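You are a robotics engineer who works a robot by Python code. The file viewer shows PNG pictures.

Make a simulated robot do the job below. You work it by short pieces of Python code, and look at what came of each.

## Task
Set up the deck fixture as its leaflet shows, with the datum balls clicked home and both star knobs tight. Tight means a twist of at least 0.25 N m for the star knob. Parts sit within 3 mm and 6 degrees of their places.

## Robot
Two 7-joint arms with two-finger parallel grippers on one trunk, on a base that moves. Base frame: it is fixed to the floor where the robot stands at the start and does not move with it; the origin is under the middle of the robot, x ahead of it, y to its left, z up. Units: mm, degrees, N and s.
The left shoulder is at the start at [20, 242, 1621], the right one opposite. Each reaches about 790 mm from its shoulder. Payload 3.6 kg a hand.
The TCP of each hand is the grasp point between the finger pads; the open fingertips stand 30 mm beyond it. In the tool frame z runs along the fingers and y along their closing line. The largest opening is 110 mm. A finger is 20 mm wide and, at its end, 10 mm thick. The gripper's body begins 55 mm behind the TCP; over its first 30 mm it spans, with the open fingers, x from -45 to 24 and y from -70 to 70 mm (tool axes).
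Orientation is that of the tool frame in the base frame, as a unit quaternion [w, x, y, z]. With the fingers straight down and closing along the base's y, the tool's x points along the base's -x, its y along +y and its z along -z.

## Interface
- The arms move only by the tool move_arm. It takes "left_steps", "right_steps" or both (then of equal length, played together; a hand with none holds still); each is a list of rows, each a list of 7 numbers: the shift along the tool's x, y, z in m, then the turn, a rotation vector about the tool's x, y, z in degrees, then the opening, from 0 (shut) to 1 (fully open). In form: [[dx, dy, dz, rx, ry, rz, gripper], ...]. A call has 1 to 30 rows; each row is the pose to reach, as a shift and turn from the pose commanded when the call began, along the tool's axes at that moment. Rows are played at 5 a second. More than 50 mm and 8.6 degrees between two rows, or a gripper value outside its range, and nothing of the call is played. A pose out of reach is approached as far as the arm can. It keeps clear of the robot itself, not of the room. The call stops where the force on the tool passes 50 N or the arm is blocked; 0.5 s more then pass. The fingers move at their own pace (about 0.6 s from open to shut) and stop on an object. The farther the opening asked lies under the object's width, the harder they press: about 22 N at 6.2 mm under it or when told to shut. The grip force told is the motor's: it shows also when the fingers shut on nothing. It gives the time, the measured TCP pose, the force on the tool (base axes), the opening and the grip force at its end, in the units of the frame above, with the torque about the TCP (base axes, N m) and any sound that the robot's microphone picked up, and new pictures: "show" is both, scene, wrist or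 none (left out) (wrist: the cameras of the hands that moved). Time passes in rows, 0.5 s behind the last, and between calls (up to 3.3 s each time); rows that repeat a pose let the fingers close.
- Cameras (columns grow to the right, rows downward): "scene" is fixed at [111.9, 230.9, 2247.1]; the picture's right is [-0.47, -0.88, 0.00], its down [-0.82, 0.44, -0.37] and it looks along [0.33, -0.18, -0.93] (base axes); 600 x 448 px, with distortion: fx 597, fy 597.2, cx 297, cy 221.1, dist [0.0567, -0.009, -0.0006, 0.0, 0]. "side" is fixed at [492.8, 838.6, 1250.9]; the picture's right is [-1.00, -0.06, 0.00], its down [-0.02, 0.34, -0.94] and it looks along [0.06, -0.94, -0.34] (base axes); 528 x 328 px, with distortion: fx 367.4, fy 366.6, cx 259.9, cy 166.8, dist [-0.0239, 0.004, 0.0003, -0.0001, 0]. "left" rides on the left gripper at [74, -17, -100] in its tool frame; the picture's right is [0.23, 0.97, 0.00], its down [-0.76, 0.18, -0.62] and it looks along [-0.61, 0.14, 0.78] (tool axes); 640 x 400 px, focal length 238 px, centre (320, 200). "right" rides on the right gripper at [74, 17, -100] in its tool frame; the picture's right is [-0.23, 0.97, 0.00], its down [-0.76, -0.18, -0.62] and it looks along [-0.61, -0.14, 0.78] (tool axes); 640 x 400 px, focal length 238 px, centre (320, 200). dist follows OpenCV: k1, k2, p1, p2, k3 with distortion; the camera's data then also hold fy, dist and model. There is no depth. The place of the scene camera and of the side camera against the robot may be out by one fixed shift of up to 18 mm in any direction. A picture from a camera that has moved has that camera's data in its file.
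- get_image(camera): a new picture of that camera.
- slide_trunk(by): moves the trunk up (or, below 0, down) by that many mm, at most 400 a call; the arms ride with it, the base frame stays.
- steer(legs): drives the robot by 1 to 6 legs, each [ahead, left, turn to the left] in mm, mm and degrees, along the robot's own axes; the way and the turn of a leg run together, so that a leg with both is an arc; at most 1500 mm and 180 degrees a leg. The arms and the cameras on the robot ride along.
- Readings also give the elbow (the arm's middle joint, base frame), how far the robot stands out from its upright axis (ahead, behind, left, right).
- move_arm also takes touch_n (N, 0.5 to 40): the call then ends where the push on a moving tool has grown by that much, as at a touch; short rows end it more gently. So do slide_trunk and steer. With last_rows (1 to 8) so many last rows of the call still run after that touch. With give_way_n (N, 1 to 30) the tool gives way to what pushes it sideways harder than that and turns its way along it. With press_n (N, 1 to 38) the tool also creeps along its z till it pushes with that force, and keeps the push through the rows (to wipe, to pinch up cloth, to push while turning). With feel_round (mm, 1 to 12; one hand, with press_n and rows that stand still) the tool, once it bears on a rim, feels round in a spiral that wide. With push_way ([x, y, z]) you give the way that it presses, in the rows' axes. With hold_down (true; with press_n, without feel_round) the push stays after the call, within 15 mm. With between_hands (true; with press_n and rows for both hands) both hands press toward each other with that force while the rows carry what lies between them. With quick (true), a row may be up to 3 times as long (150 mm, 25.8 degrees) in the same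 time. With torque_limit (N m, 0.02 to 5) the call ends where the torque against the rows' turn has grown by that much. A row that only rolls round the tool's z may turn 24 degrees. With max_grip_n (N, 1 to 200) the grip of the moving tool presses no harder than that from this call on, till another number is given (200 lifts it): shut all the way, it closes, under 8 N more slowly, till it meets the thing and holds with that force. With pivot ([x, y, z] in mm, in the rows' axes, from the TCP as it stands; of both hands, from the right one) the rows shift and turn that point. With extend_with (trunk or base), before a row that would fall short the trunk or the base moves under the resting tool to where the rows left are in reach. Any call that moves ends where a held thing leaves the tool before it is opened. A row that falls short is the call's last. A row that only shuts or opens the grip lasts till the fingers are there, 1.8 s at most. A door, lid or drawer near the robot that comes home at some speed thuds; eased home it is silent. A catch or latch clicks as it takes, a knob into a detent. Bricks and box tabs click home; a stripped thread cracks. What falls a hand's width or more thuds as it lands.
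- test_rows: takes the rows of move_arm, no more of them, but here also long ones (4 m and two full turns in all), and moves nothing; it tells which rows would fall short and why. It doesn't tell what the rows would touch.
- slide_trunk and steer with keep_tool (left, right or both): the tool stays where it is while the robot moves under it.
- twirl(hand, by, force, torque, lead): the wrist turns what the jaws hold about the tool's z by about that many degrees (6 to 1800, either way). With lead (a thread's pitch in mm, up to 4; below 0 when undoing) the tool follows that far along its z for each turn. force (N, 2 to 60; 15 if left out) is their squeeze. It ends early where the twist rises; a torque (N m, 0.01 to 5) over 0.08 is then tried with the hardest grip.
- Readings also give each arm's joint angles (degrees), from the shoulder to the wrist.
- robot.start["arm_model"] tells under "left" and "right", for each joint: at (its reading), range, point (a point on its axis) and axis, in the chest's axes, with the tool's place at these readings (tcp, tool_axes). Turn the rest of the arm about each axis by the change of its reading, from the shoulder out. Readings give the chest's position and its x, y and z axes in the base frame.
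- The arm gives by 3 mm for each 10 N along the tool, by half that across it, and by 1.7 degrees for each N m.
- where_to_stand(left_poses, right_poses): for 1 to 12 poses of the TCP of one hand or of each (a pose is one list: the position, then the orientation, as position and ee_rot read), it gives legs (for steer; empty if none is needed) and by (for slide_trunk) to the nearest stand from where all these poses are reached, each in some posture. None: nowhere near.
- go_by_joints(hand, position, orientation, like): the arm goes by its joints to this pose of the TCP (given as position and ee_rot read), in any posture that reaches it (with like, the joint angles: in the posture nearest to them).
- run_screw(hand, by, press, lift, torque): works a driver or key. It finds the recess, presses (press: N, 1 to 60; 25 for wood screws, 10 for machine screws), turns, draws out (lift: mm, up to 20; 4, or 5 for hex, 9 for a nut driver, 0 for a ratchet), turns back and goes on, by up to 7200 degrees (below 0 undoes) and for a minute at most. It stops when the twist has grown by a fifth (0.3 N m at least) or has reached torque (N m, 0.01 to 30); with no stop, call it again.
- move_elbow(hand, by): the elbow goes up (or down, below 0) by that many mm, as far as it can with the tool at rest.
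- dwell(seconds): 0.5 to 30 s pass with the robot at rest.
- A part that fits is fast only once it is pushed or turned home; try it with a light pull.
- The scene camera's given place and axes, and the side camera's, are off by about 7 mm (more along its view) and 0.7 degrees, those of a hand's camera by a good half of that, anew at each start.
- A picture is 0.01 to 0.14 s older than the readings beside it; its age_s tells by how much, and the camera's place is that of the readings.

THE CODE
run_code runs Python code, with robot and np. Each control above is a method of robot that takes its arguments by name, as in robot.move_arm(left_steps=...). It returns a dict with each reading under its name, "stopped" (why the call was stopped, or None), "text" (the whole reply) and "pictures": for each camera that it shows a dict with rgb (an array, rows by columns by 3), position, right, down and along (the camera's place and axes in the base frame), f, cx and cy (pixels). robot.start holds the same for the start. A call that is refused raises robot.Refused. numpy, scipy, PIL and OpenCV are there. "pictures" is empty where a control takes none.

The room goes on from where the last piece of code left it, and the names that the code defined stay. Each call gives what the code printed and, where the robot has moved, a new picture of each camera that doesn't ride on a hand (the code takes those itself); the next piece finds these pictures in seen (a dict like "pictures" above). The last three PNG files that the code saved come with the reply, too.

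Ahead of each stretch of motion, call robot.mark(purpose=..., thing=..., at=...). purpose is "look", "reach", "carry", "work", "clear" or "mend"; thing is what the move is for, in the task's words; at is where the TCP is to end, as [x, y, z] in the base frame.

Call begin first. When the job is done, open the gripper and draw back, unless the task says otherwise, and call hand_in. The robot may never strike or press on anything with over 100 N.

Request:
begin()

```text
The code runs in /workdir/runs/start0.
time: 0.0
left_position: [408.7, 49.6, 1211.5]
left_ee_rot: [0.0, 0.0, 1.0, 0.0]
left_wrist_force: [0.6, -0.2, 0.0]
left_wrist_torque: [0.03, 0.0, 0.01]
left_width: 109.8
left_gripper_force: 0.1
left_joint angles: [22.4, -7.2, -28.0, 84.0, 55.9, -136.3, 81.2]
left_elbow: [163.0, 189.2, 1347.8]
right_position: [342.7, -271.4, 1174.2]
right_ee_rot: [0.0, 0.0, 1.0, 0.0]
right_wrist_force: [1.0, 0.0, 0.4]
right_wrist_torque: [0.03, -0.01, -0.04]
right_width: 110.0
right_gripper_force: 0.0
right_joint angles: [1.6, 3.1, 2.8, 104.9, 54.0, -135.7, 48.8]
right_elbow: [57.2, -261.9, 1309.1]
trunk travel left (down, up): [-734.0, 29.0]
robot x, y, heading: [1.2, 0.7, 0.2]
stands out: [459.0, 270.0, 301.0, 342.0]
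chest position: [0.0, -0.2, 1619.4]
chest axes: [[1.0, 0.0, -0.0005], [0.0, 1.0, 0.0001], [0.0005, -0.0001, 1.0]]
at 0 s; pictures: scene, side
```

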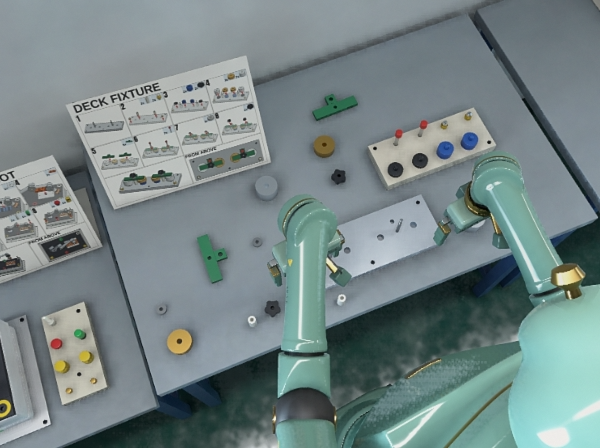

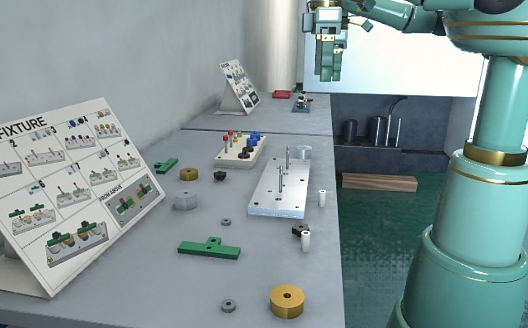

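```python
import numpy as np, cv2
from PIL import Image
print(robot.start.keys())
for k,v in robot.start.items():
    if k not in ('pictures','text'): print(k, v)
P={}
for c in ['scene','side','left','right']:
    r=robot.get_image(camera=c)
    p=r['pictures'][c]
    P[c]=p
    print(c,{k:v for k,v in p.items() if k!='rgb'})
    Image.fromarray(p['rgb']).save(f'{c}0.png')
Image.fromarray(P['scene']['rgb']).resize((1800,1344),Image.LANCZOS).save('scene0b.png')
Image.fromarray(P['left']['rgb']).resize((1280,800),Image.LANCZOS).save('left0b.png')
Image.fromarray(P['right']['rgb']).resize((1280,800),Image.LANCZOS).save('right0b.png')
```

```text
dict_keys(['stopped', 'text', 'time', 'left_position', 'left_ee_rot', 'left_wrist_force', 'left_wrist_torque', 'left_width', 'left_gripper_force', 'left_joint angles', 'left_elbow', 'right_position', 'right_ee_rot', 'right_wrist_force', 'right_wrist_torque', 'right_width', 'right_gripper_force', 'right_joint angles', 'right_elbow', 'trunk travel left (down, up)', 'robot x, y, heading', 'stands out', 'chest position', 'chest axes', 'pictures', 'arm_model'])
stopped None
time 0.0
left_position [408.7, 49.6, 1211.5]
left_ee_rot [0.0, 0.0, 1.0, 0.0]
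left_wrist_force [0.6, -0.2, 0.0]
left_wrist_torque [0.03, 0.0, 0.01]
left_width 109.8
left_gripper_force 0.1
left_joint angles [22.4, -7.2, -28.0, 84.0, 55.9, -136.3, 81.2]
left_elbow [163.0, 189.2, 1347.8]
right_position [342.7, -271.4, 1174.2]
right_ee_rot [0.0, 0.0, 1.0, 0.0]
right_wrist_force [1.0, 0.0, 0.4]
right_wrist_torque [0.03, -0.01, -0.04]
right_width 110.0
right_gripper_force 0.0
right_joint angles [1.6, 3.1, 2.8, 104.9, 54.0, -135.7, 48.8]
right_elbow [57.2, -261.9, 1309.1]
trunk travel left (down, up) [-734.0, 29.0]
robot x, y, heading [1.2, 0.7, 0.2]
stands out [459.0, 270.0, 301.0, 342.0]
chest position [0.0, -0.2, 1619.4]
chest axes [[1.0, 0.0, -0.0005], [0.0, 1.0, 0.0001], [0.0005, -0.0001, 1.0]]
arm_model {'left': {'at': [22.37, -7.18, -28.01, 84.01, 55.89, -136.34, 81.19], 'range': [[-66.0, 170.0], [-23.0, 147.0], [-147.0, 147.0], [2.0, 144.0], [-164.0, 164.0], [-164.0, 164.0], [-172.0, 172.0]], 'point': [[19.5, 173.8, 0.2], [19.5, 241.8, 0.2], [54.9, 230.1, -85.6], [160.6, 189.2, -274.6], [245.5, 143.1, -275.4], [407.9, 49.8, -218.1], [407.9, 49.8, -273.1]], 'axis': [[0.0, -1.0, 0.0001], [0.9247, 0.0, 0.3808], [-0.3778, 0.1251, 0.9174], [-0.4763, -0.876, -0.0767], [-0.8291, 0.4764, -0.2926], [-0.8559, -0.1327, 0.4998], [-0.0005, -0.0001, 1.0]], 'slides': [False, False, False, False, False, False, False], 'tcp': [408.0, 49.8, -408.1], 'tool_axes': [[-1.0, -0.0001, -0.0005], [-0.0001, 1.0, 0.0001], [0.0005, 0.0001, -1.0]]}, 'right': {'at': [1.59, 3.08, 2.82, 104.91, 53.95, -135.65, 48.81], 'range': [[-66.0, 170.0], [-23.0, 147.0], [-147.0, 147.0], [2.0, 144.0], [-164.0, 164.0], [-164.0, 164.0], [-172.0, 172.0]], 'point': [[19.5, -173.5, 0.3], [19.5, -241.6, 0.3], [22.2, -246.6, -93.1], [57.4, -259.8, -310.3], [153.9, -264.8, -311.8], [341.4, -271.4,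 -255.7], [341.4, -271.4, -310.7]], 'axis': [[0.0, -1.0, 0.0001], [-0.9996, 0.0, -0.0281], [0.028, -0.0539, -0.9982], [-0.0508, -0.9973, 0.0524], [0.9575, -0.0337, 0.2864], [0.6518, -0.5704, -0.4998], [0.0004, -0.0002, -1.0]], 'slides': [False, False, False, False, False, False, False], 'tcp': [341.5, -271.4, -445.7], 'tool_axes': [[-1.0, 0.0001, -0.0004], [0.0001, 1.0, -0.0002], [0.0004, -0.0002, -1.0]]}}
scene {'position': array([ 111.9,  230.9, 2247.1]), 'right': array([-0.4727, -0.8812,  0.    ]), 'down': array([-0.8173,  0.4384, -0.3738]), 'along': array([ 0.3294, -0.1767, -0.9275]), 'f': 597.0, 'cx': 297.0, 'cy': 221.1, 'fy': 597.2, 'dist': array([ 0.0567, -0.009 , -0.0006,  0.    ,  0.    ]), 'model': 'radial', 'age_s': 0.086}
side {'position': array([ 492.8,  838.6, 1250.9]), 'right': array([-0.9982, -0.0602,  0.    ]), 'down': array([-0.0203,  0.3362, -0.9416]), 'along': array([ 0.0567, -0.9398, -0.3369]), 'f': 367.4, 'cx': 259.9, 'cy': 166.8, 'fy': 366.6, 'dist': array([-0.0239,  0.004 ,  0.0003, -0.0001,  0.    ]), 'model': 'radial', 'age_s': 0.085}
left {'position': array([ 334.3,   33.6, 1313.6]), 'right': array([-2.261e-01,  9.741e-01,  7.000e-04]), 'down': array([0.7623, 0.1764, 0.6227]), 'along': array([ 0.6065,  0.1413, -0.7824]), 'f': 237.6, 'cx': 320.0, 'cy': 200.0, 'age_s': 0.023}
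right {'position': array([ 268.9, -255. , 1274.9]), 'right': array([ 0.2269,  0.9739, -0.0013]), 'down': array([ 0.7619, -0.1767,  0.6231]), 'along': array([ 0.6067, -0.1424, -0.7821]), 'f': 237.6, 'cx': 320.0, 'cy': 200.0, 'age_s': 0.026}
at 0 s; pictures: scene0b.png, left0b.png, right0b.png
```

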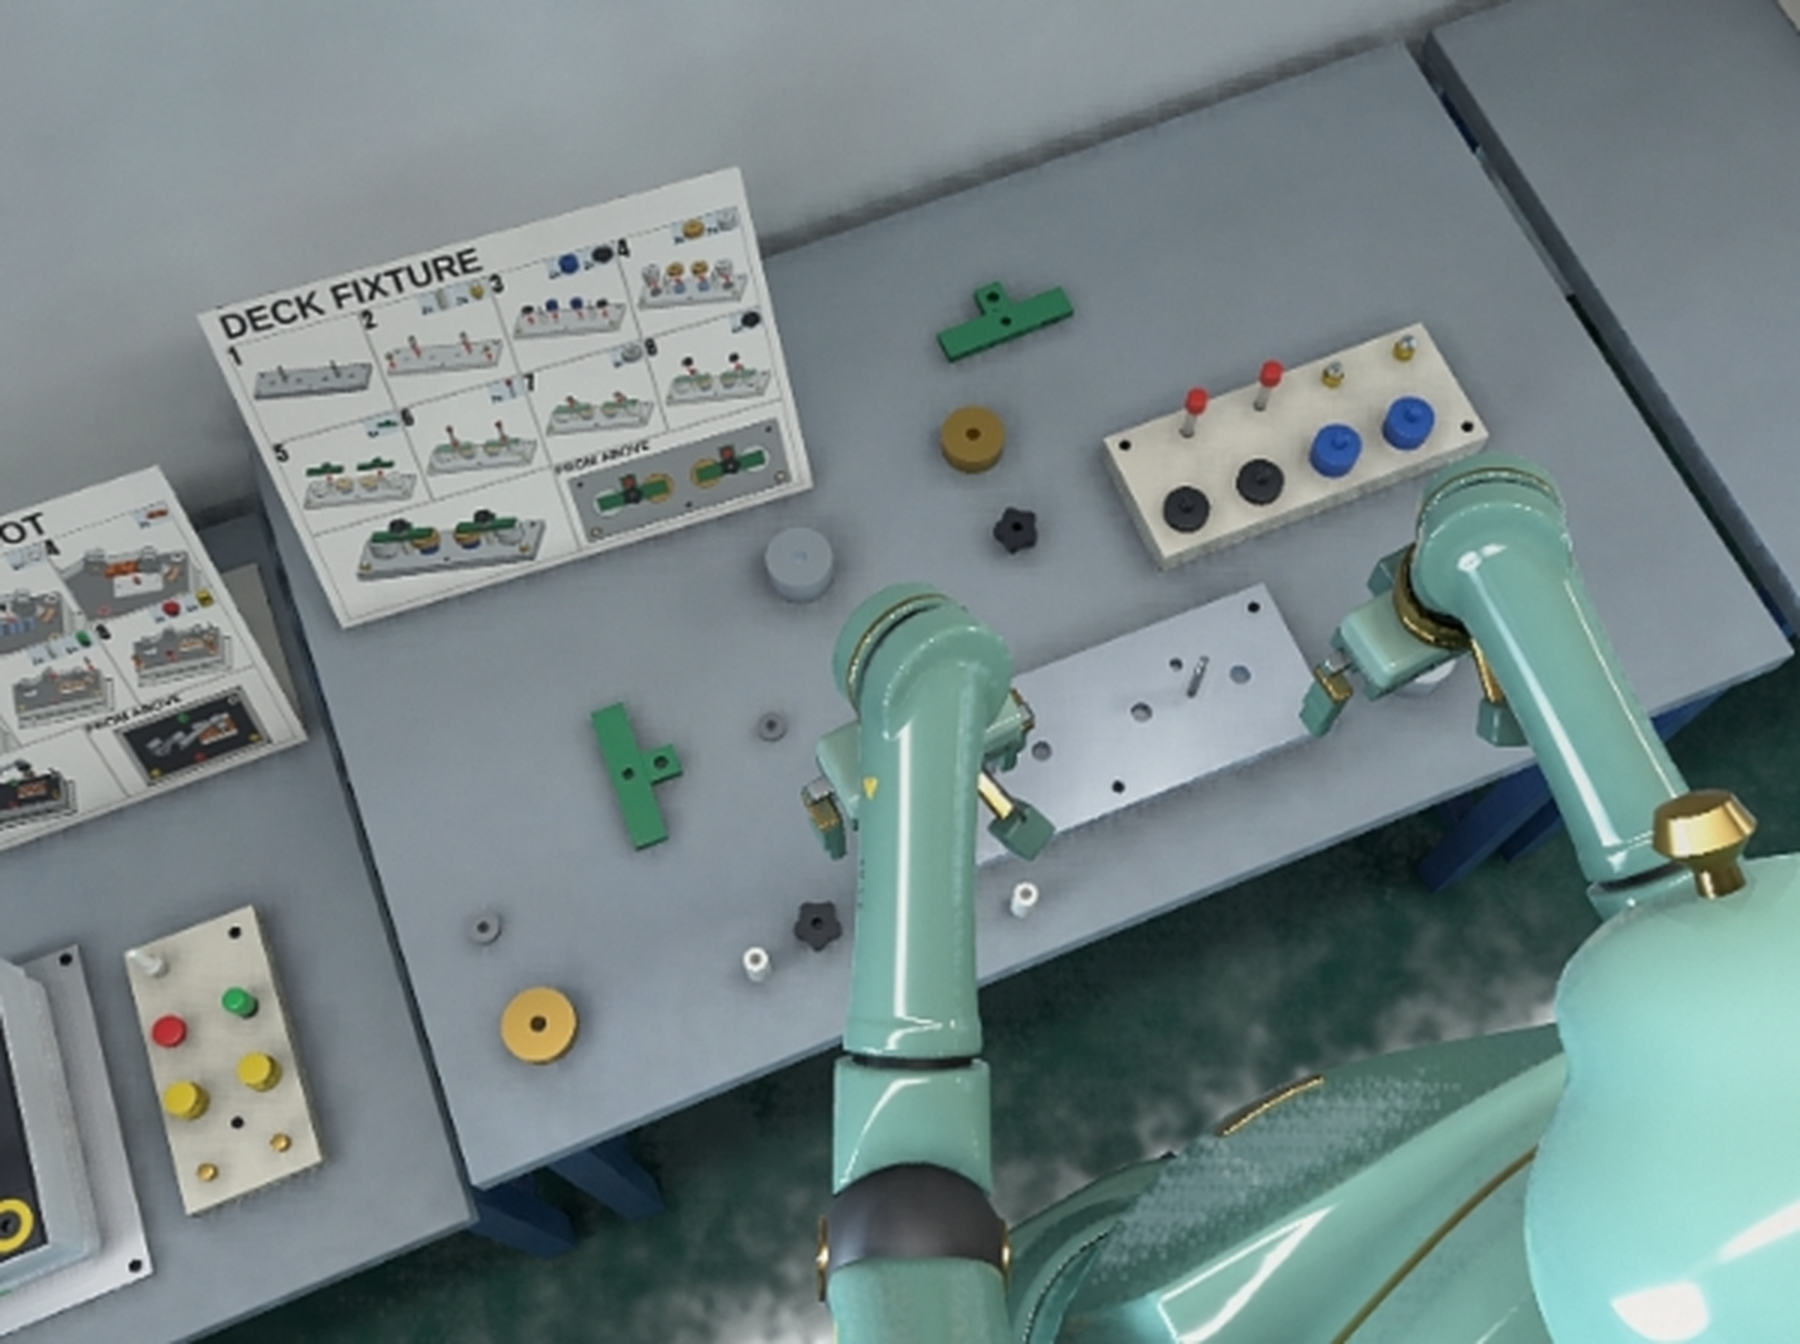

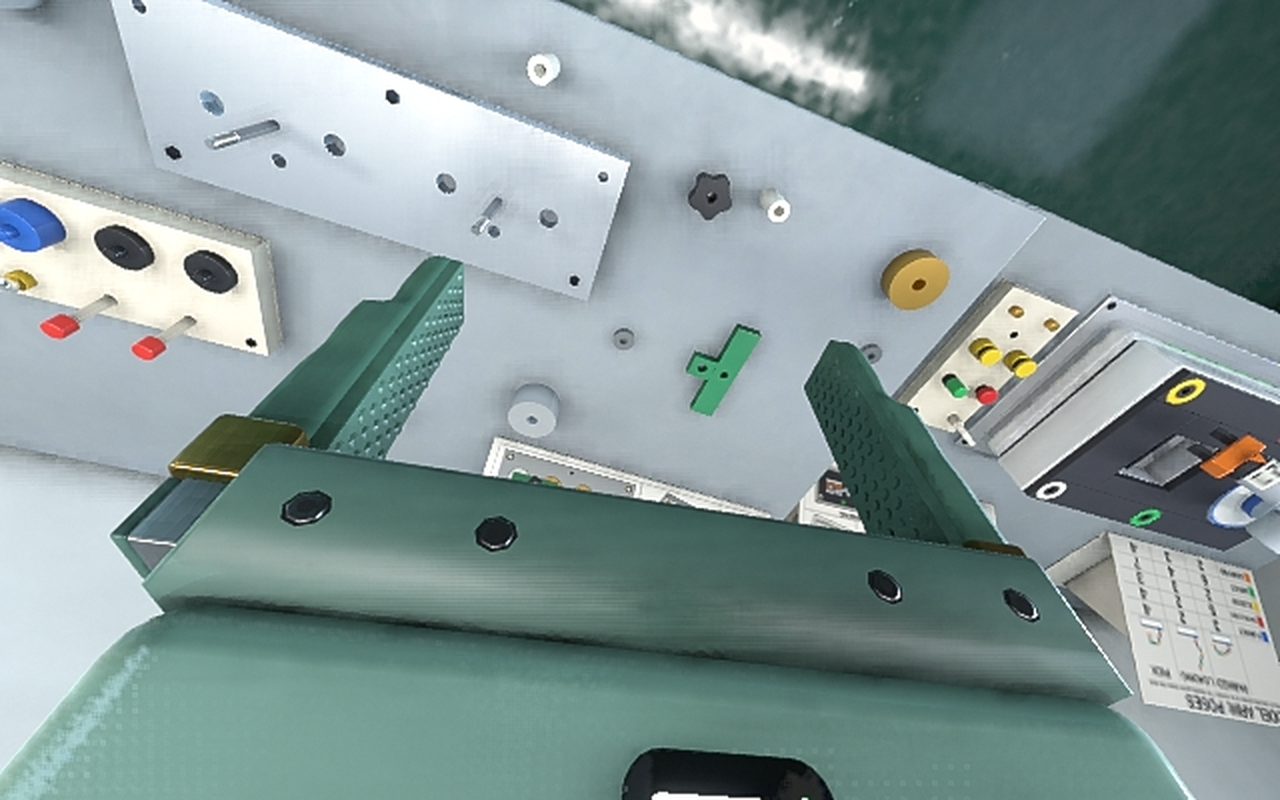

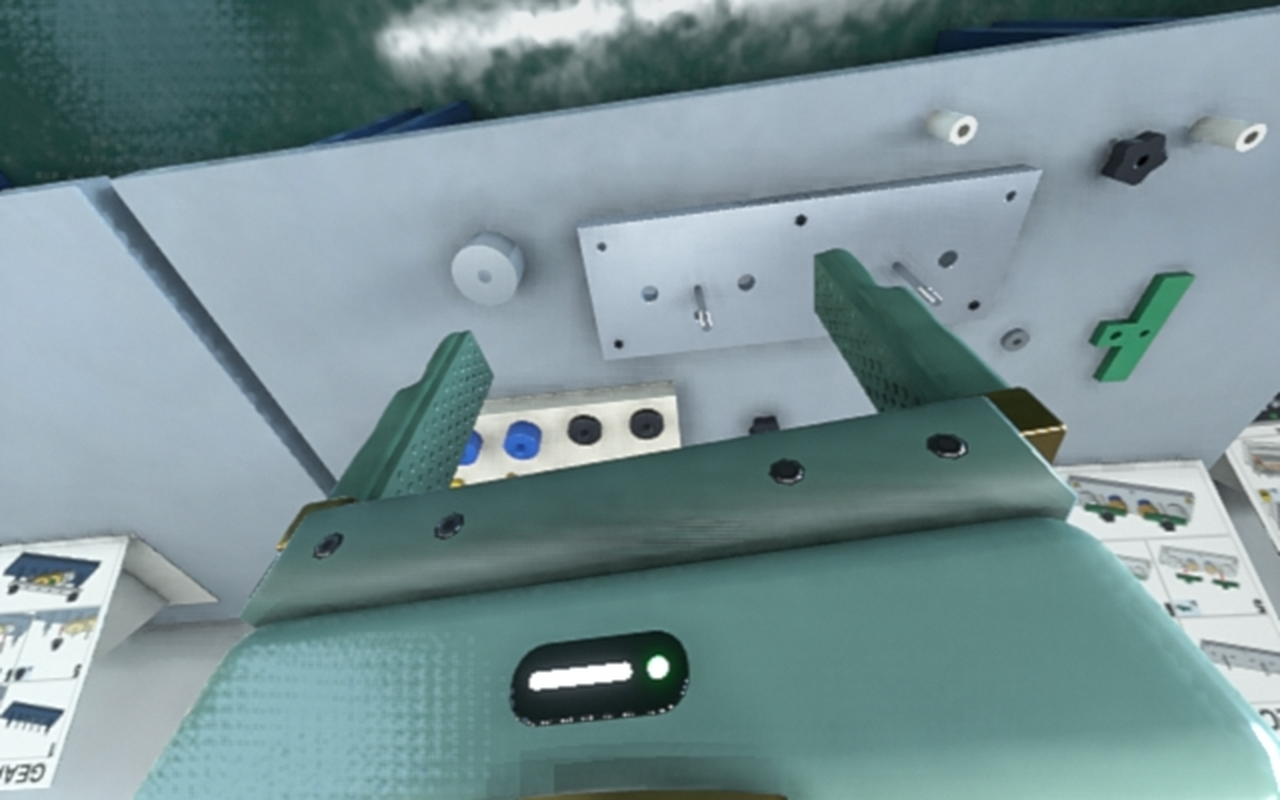

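```python
def grab(c,n=1):
    acc=None
    for i in range(n):
        p=robot.get_image(camera=c)['pictures'][c]
        a=p['rgb'].astype(float)
        acc=a if acc is None else acc+a
    p=dict(p); p['rgb']=(acc/n).round().astype(np.uint8)
    return p
def crop(p,box,s,name,interp=Image.LANCZOS):
    im=Image.fromarray(p['rgb'] if isinstance(p,dict) else p).crop(box)
    im=im.resize((int(im.width*s),int(im.height*s)),interp); im.save(name); return im
S0=grab('scene',6); D0=grab('side',6)
crop(S0,(60,50,280,215),7,'a.png')
crop(D0,(0,90,175,305),6,'b.png')
crop(D0,(140,110,350,328),6,'c.png')
```

```text
at 0 s; pictures: a.png, b.png, c.png
```

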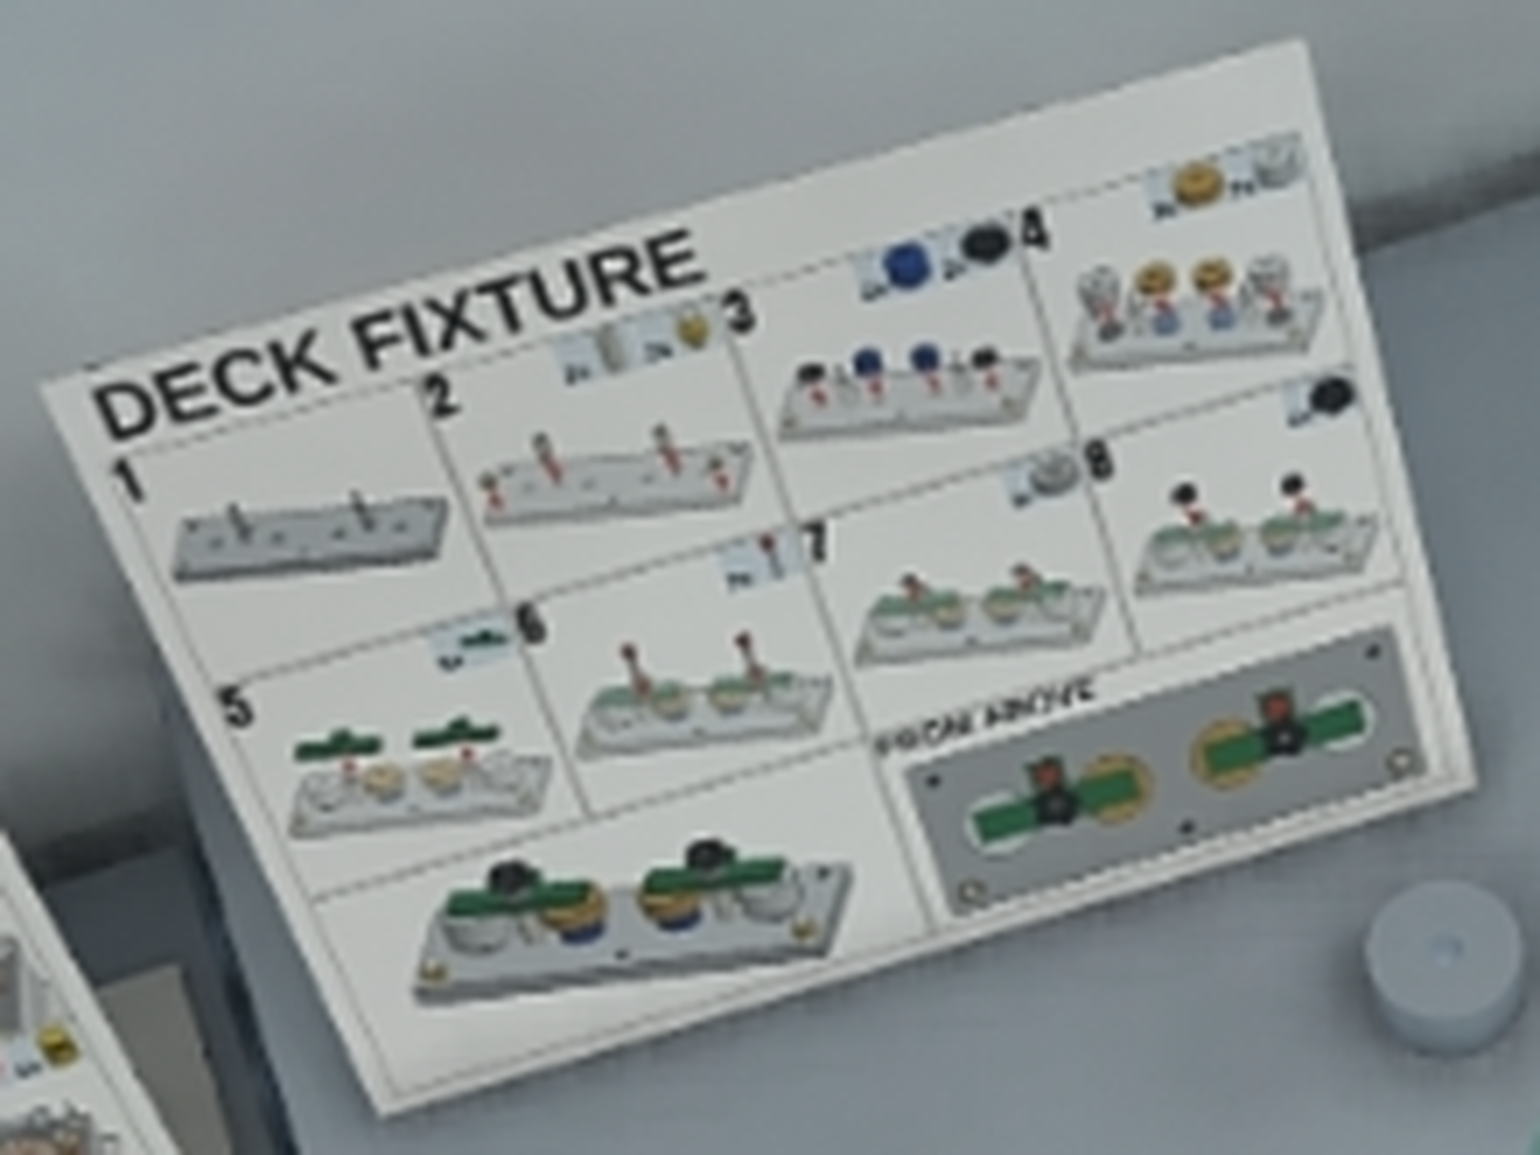

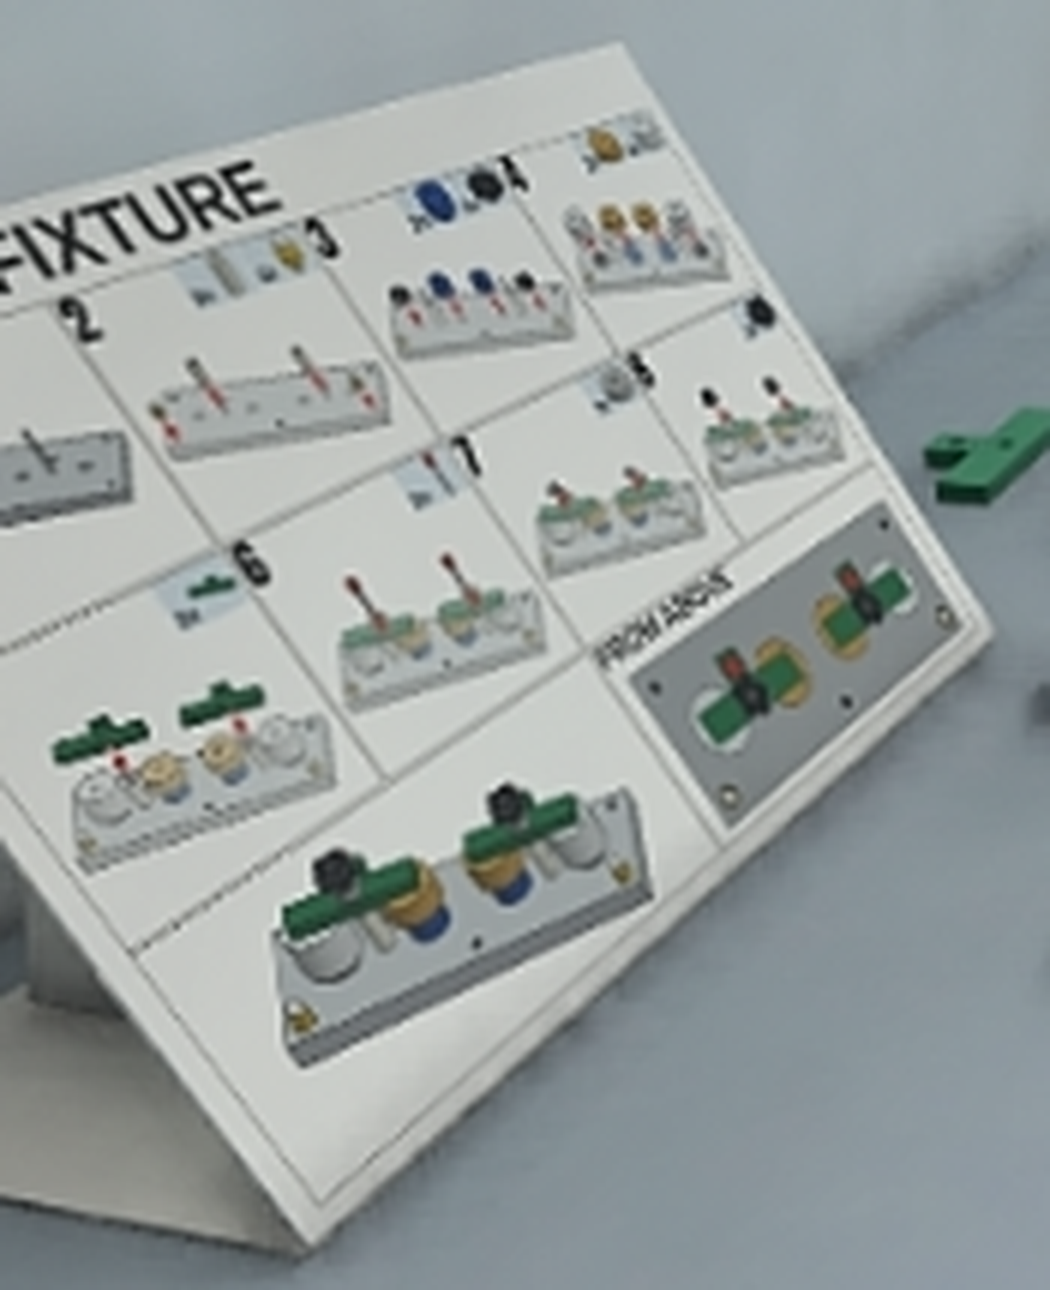

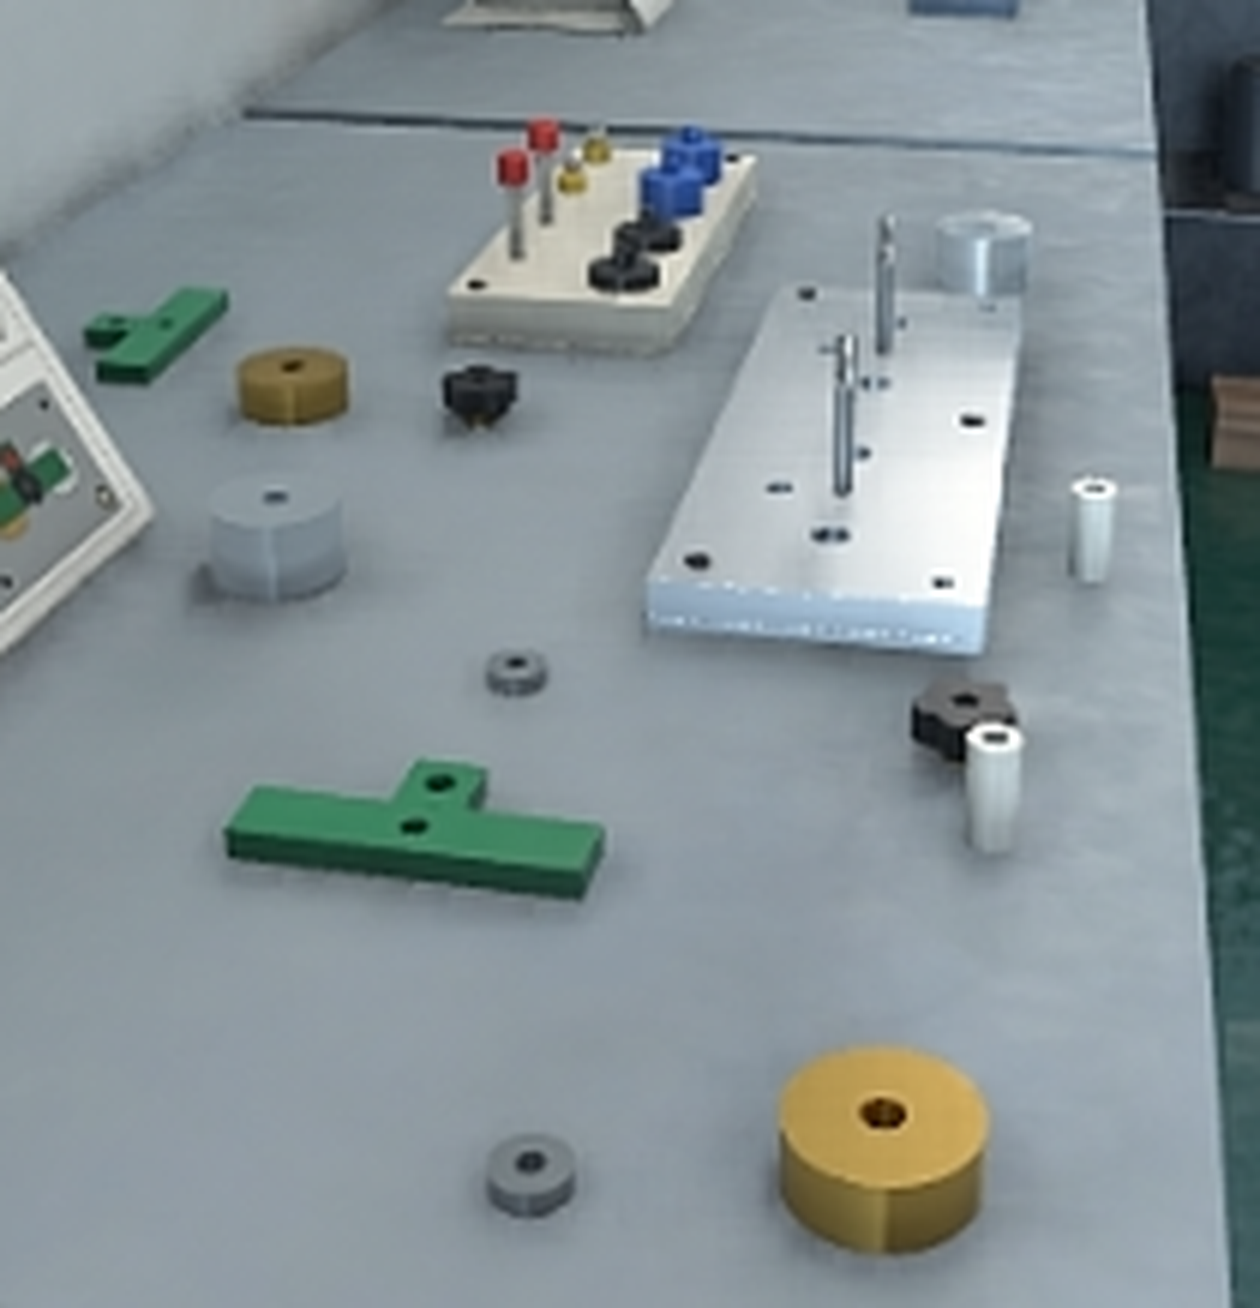

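```python
L0=grab('left',6); R0=grab('right',6)
from PIL import ImageDraw
def gcrop(p,box,s,name,step=10,marks=None):
    im=Image.fromarray(p['rgb']).crop(box)
    im=im.resize((int(im.width*s),int(im.height*s)),Image.BICUBIC)
    d=ImageDraw.Draw(im)
    for x in range((box[0]//step+1)*step,box[2],step):
        X=(x-box[0]+0.5)*s; d.line([(X,0),(X,8)],fill=(255,0,0)); d.text((X+2,8),str(x),fill=(255,0,0))
    for y in range((box[1]//step+1)*step,box[3],step):
        Y=(y-box[1]+0.5)*s; d.line([(0,Y),(8,Y)],fill=(255,0,0)); d.text((10,Y-5),str(y),fill=(255,0,0))
    if marks is not None:
        for m in marks:
            X=(m[0]-box[0]+0.5)*s; Y=(m[1]-box[1]+0.5)*s
            d.line([(X-4,Y),(X+4,Y)],fill=(255,0,255)); d.line([(X,Y-4),(X,Y+4)],fill=(255,0,255))
    im.save(name); return im
gcrop(S0,(300,80,520,310),6,'a.png')
gcrop(L0,(0,0,330,220),5,'b.png')
gcrop(R0,(210,40,550,250),5,'c.png')
```

```text
at 0 s; pictures: a.png, b.png, c.png
```

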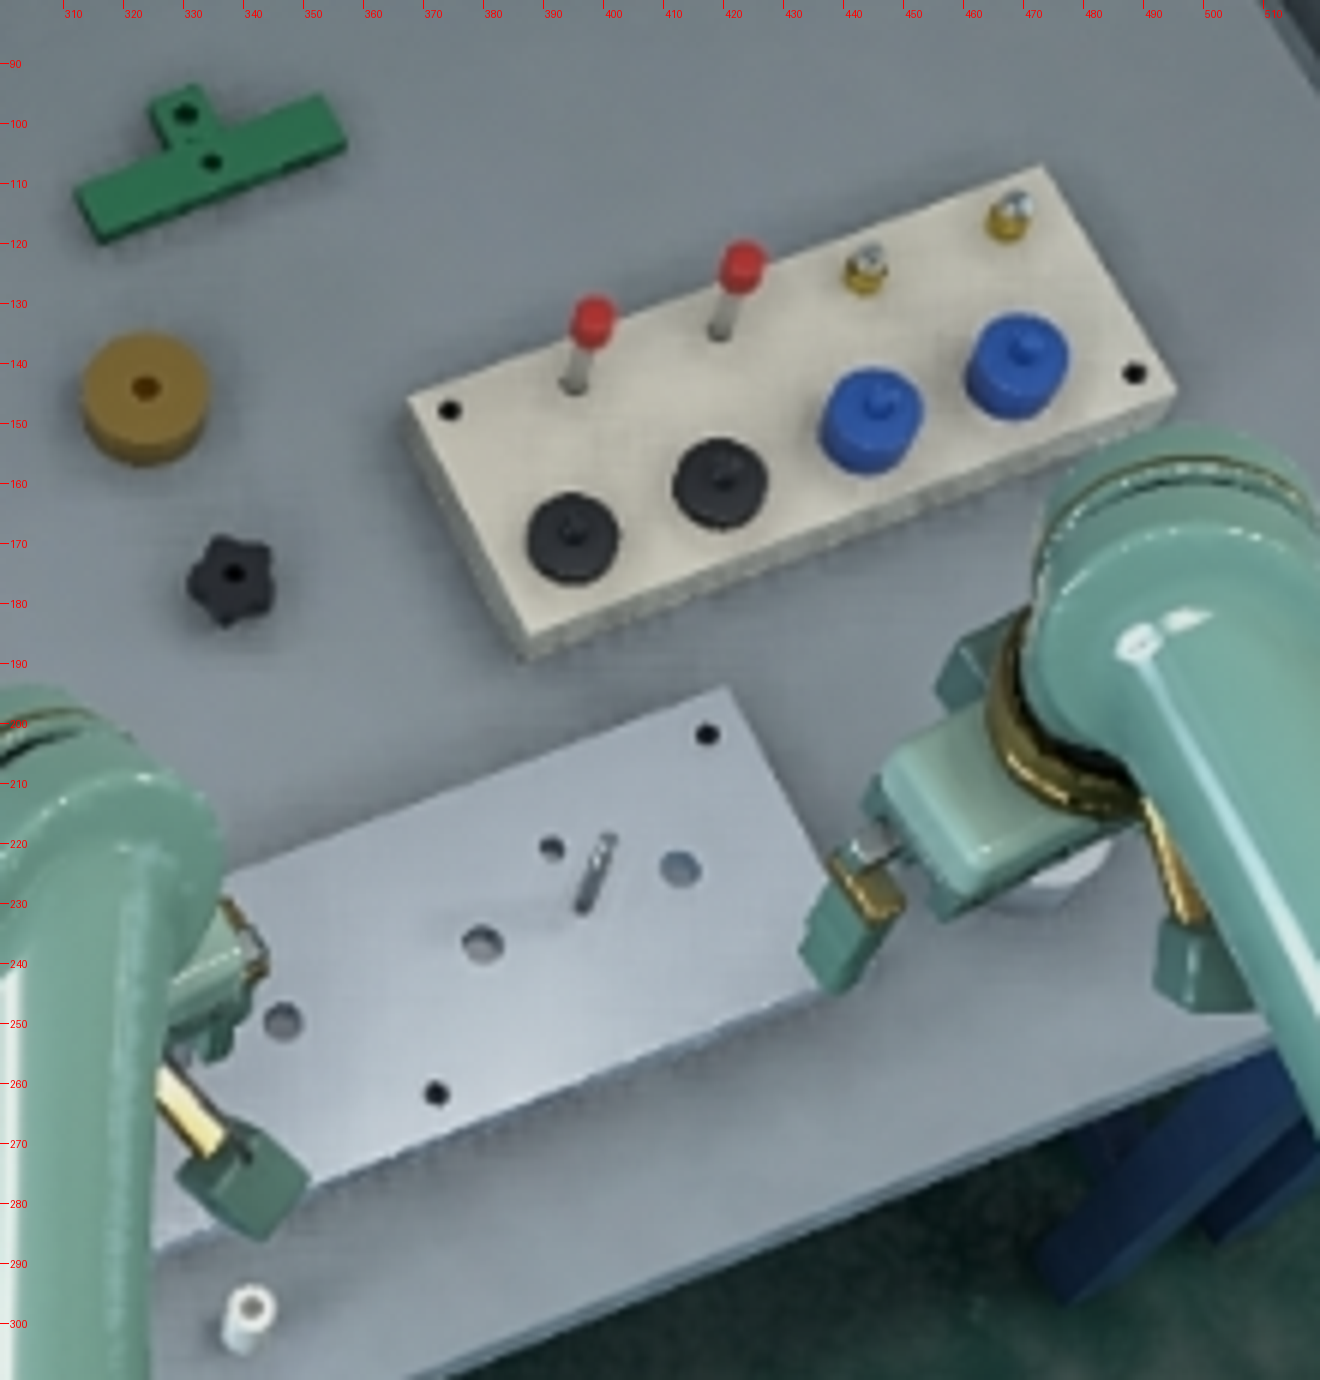

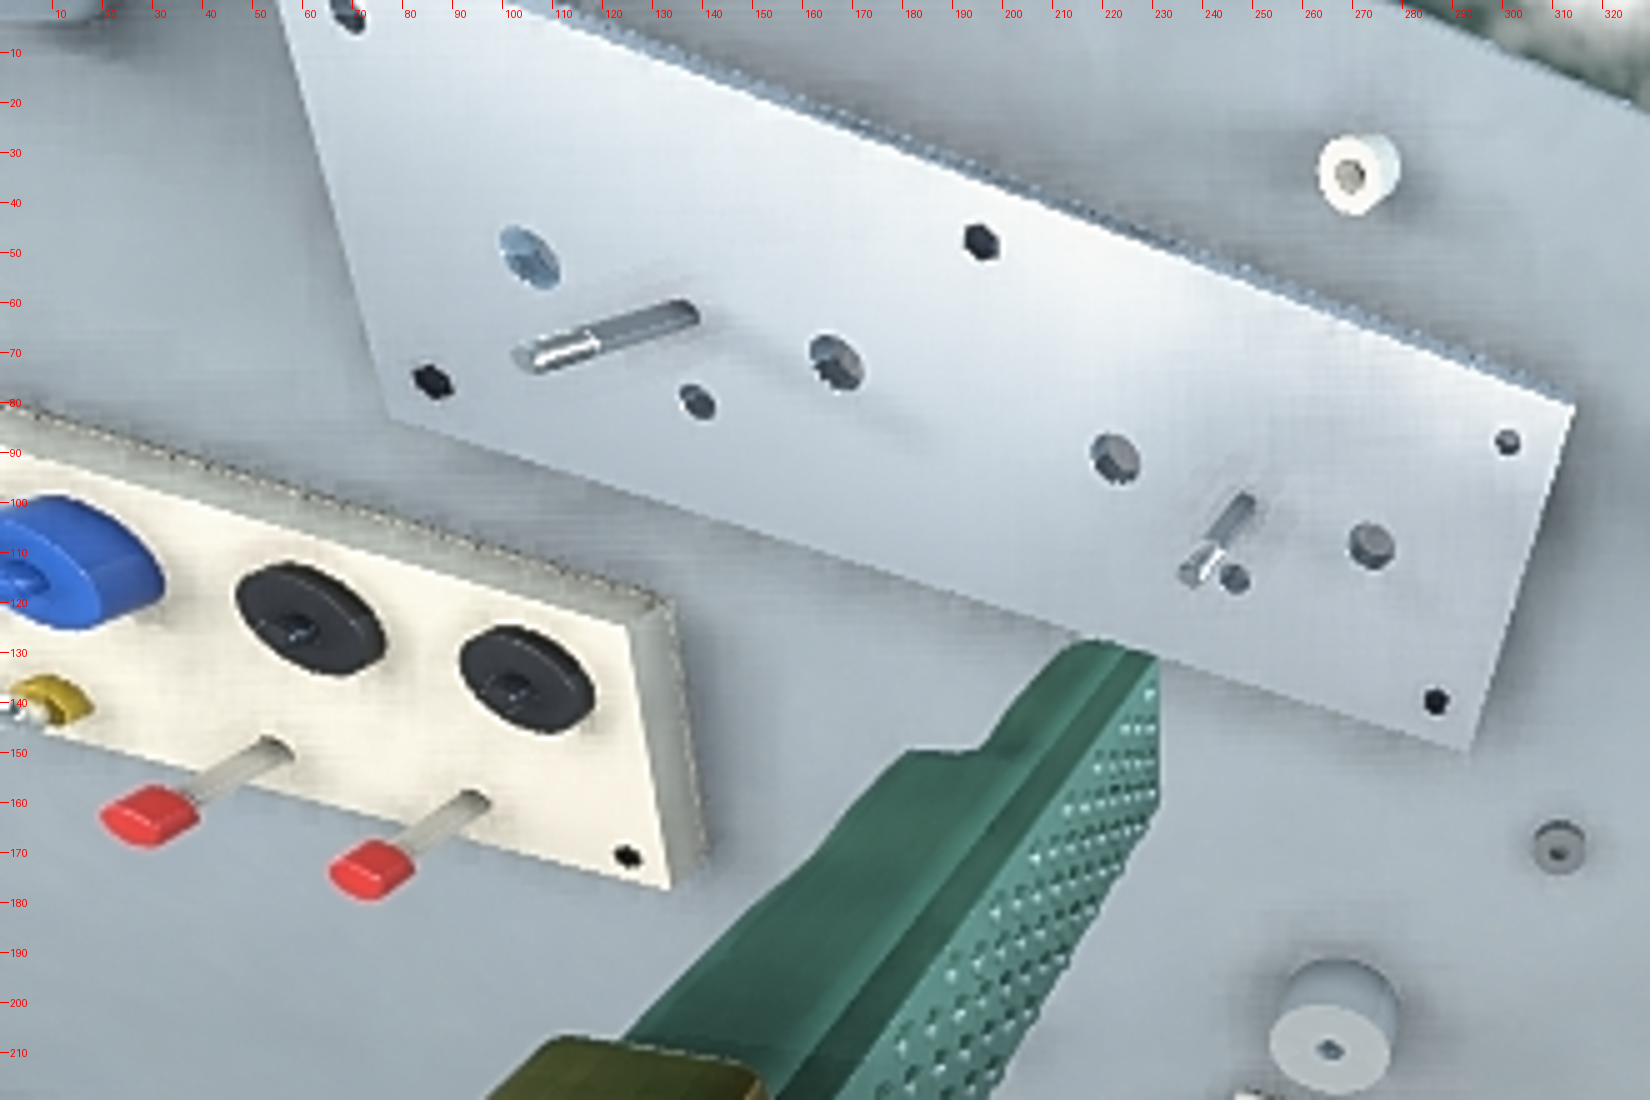

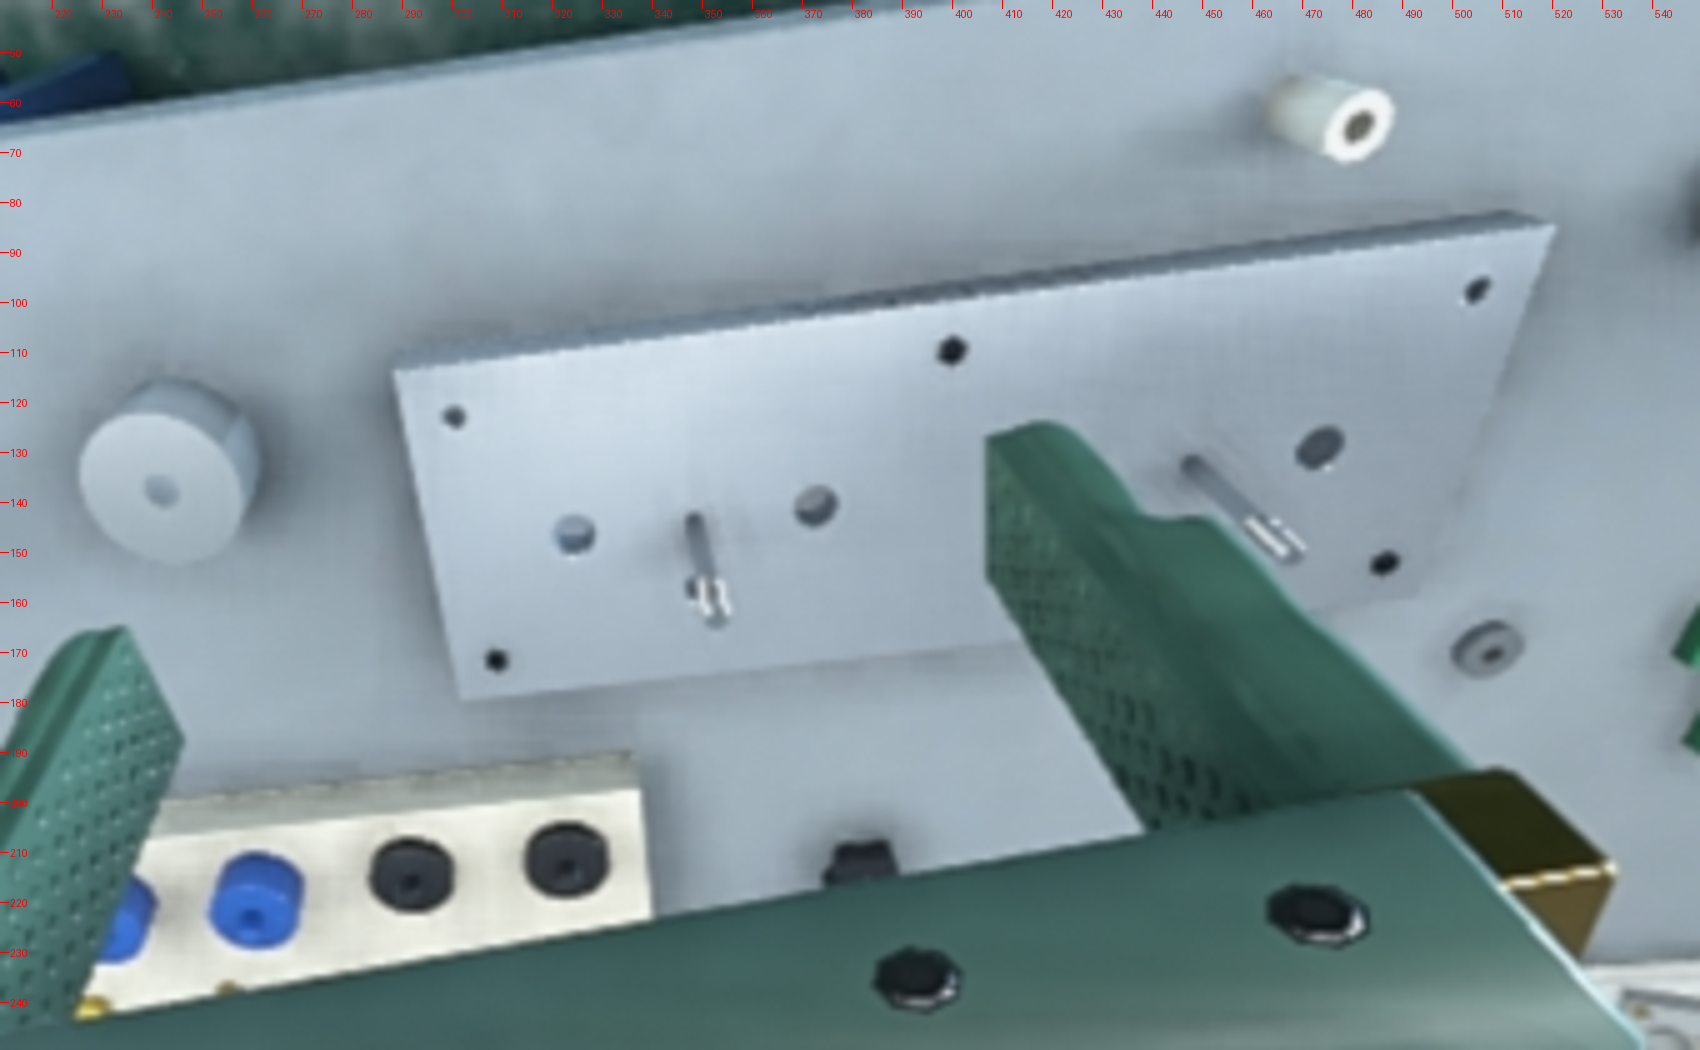

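```python
gcrop(S0,(140,160,360,380),6,'a.png')
gcrop(L0,(230,10,480,230),6,'b.png')
gcrop(R0,(440,40,640,210),6,'c.png')
```

```text
at 0 s; pictures: a.png, b.png, c.png
```

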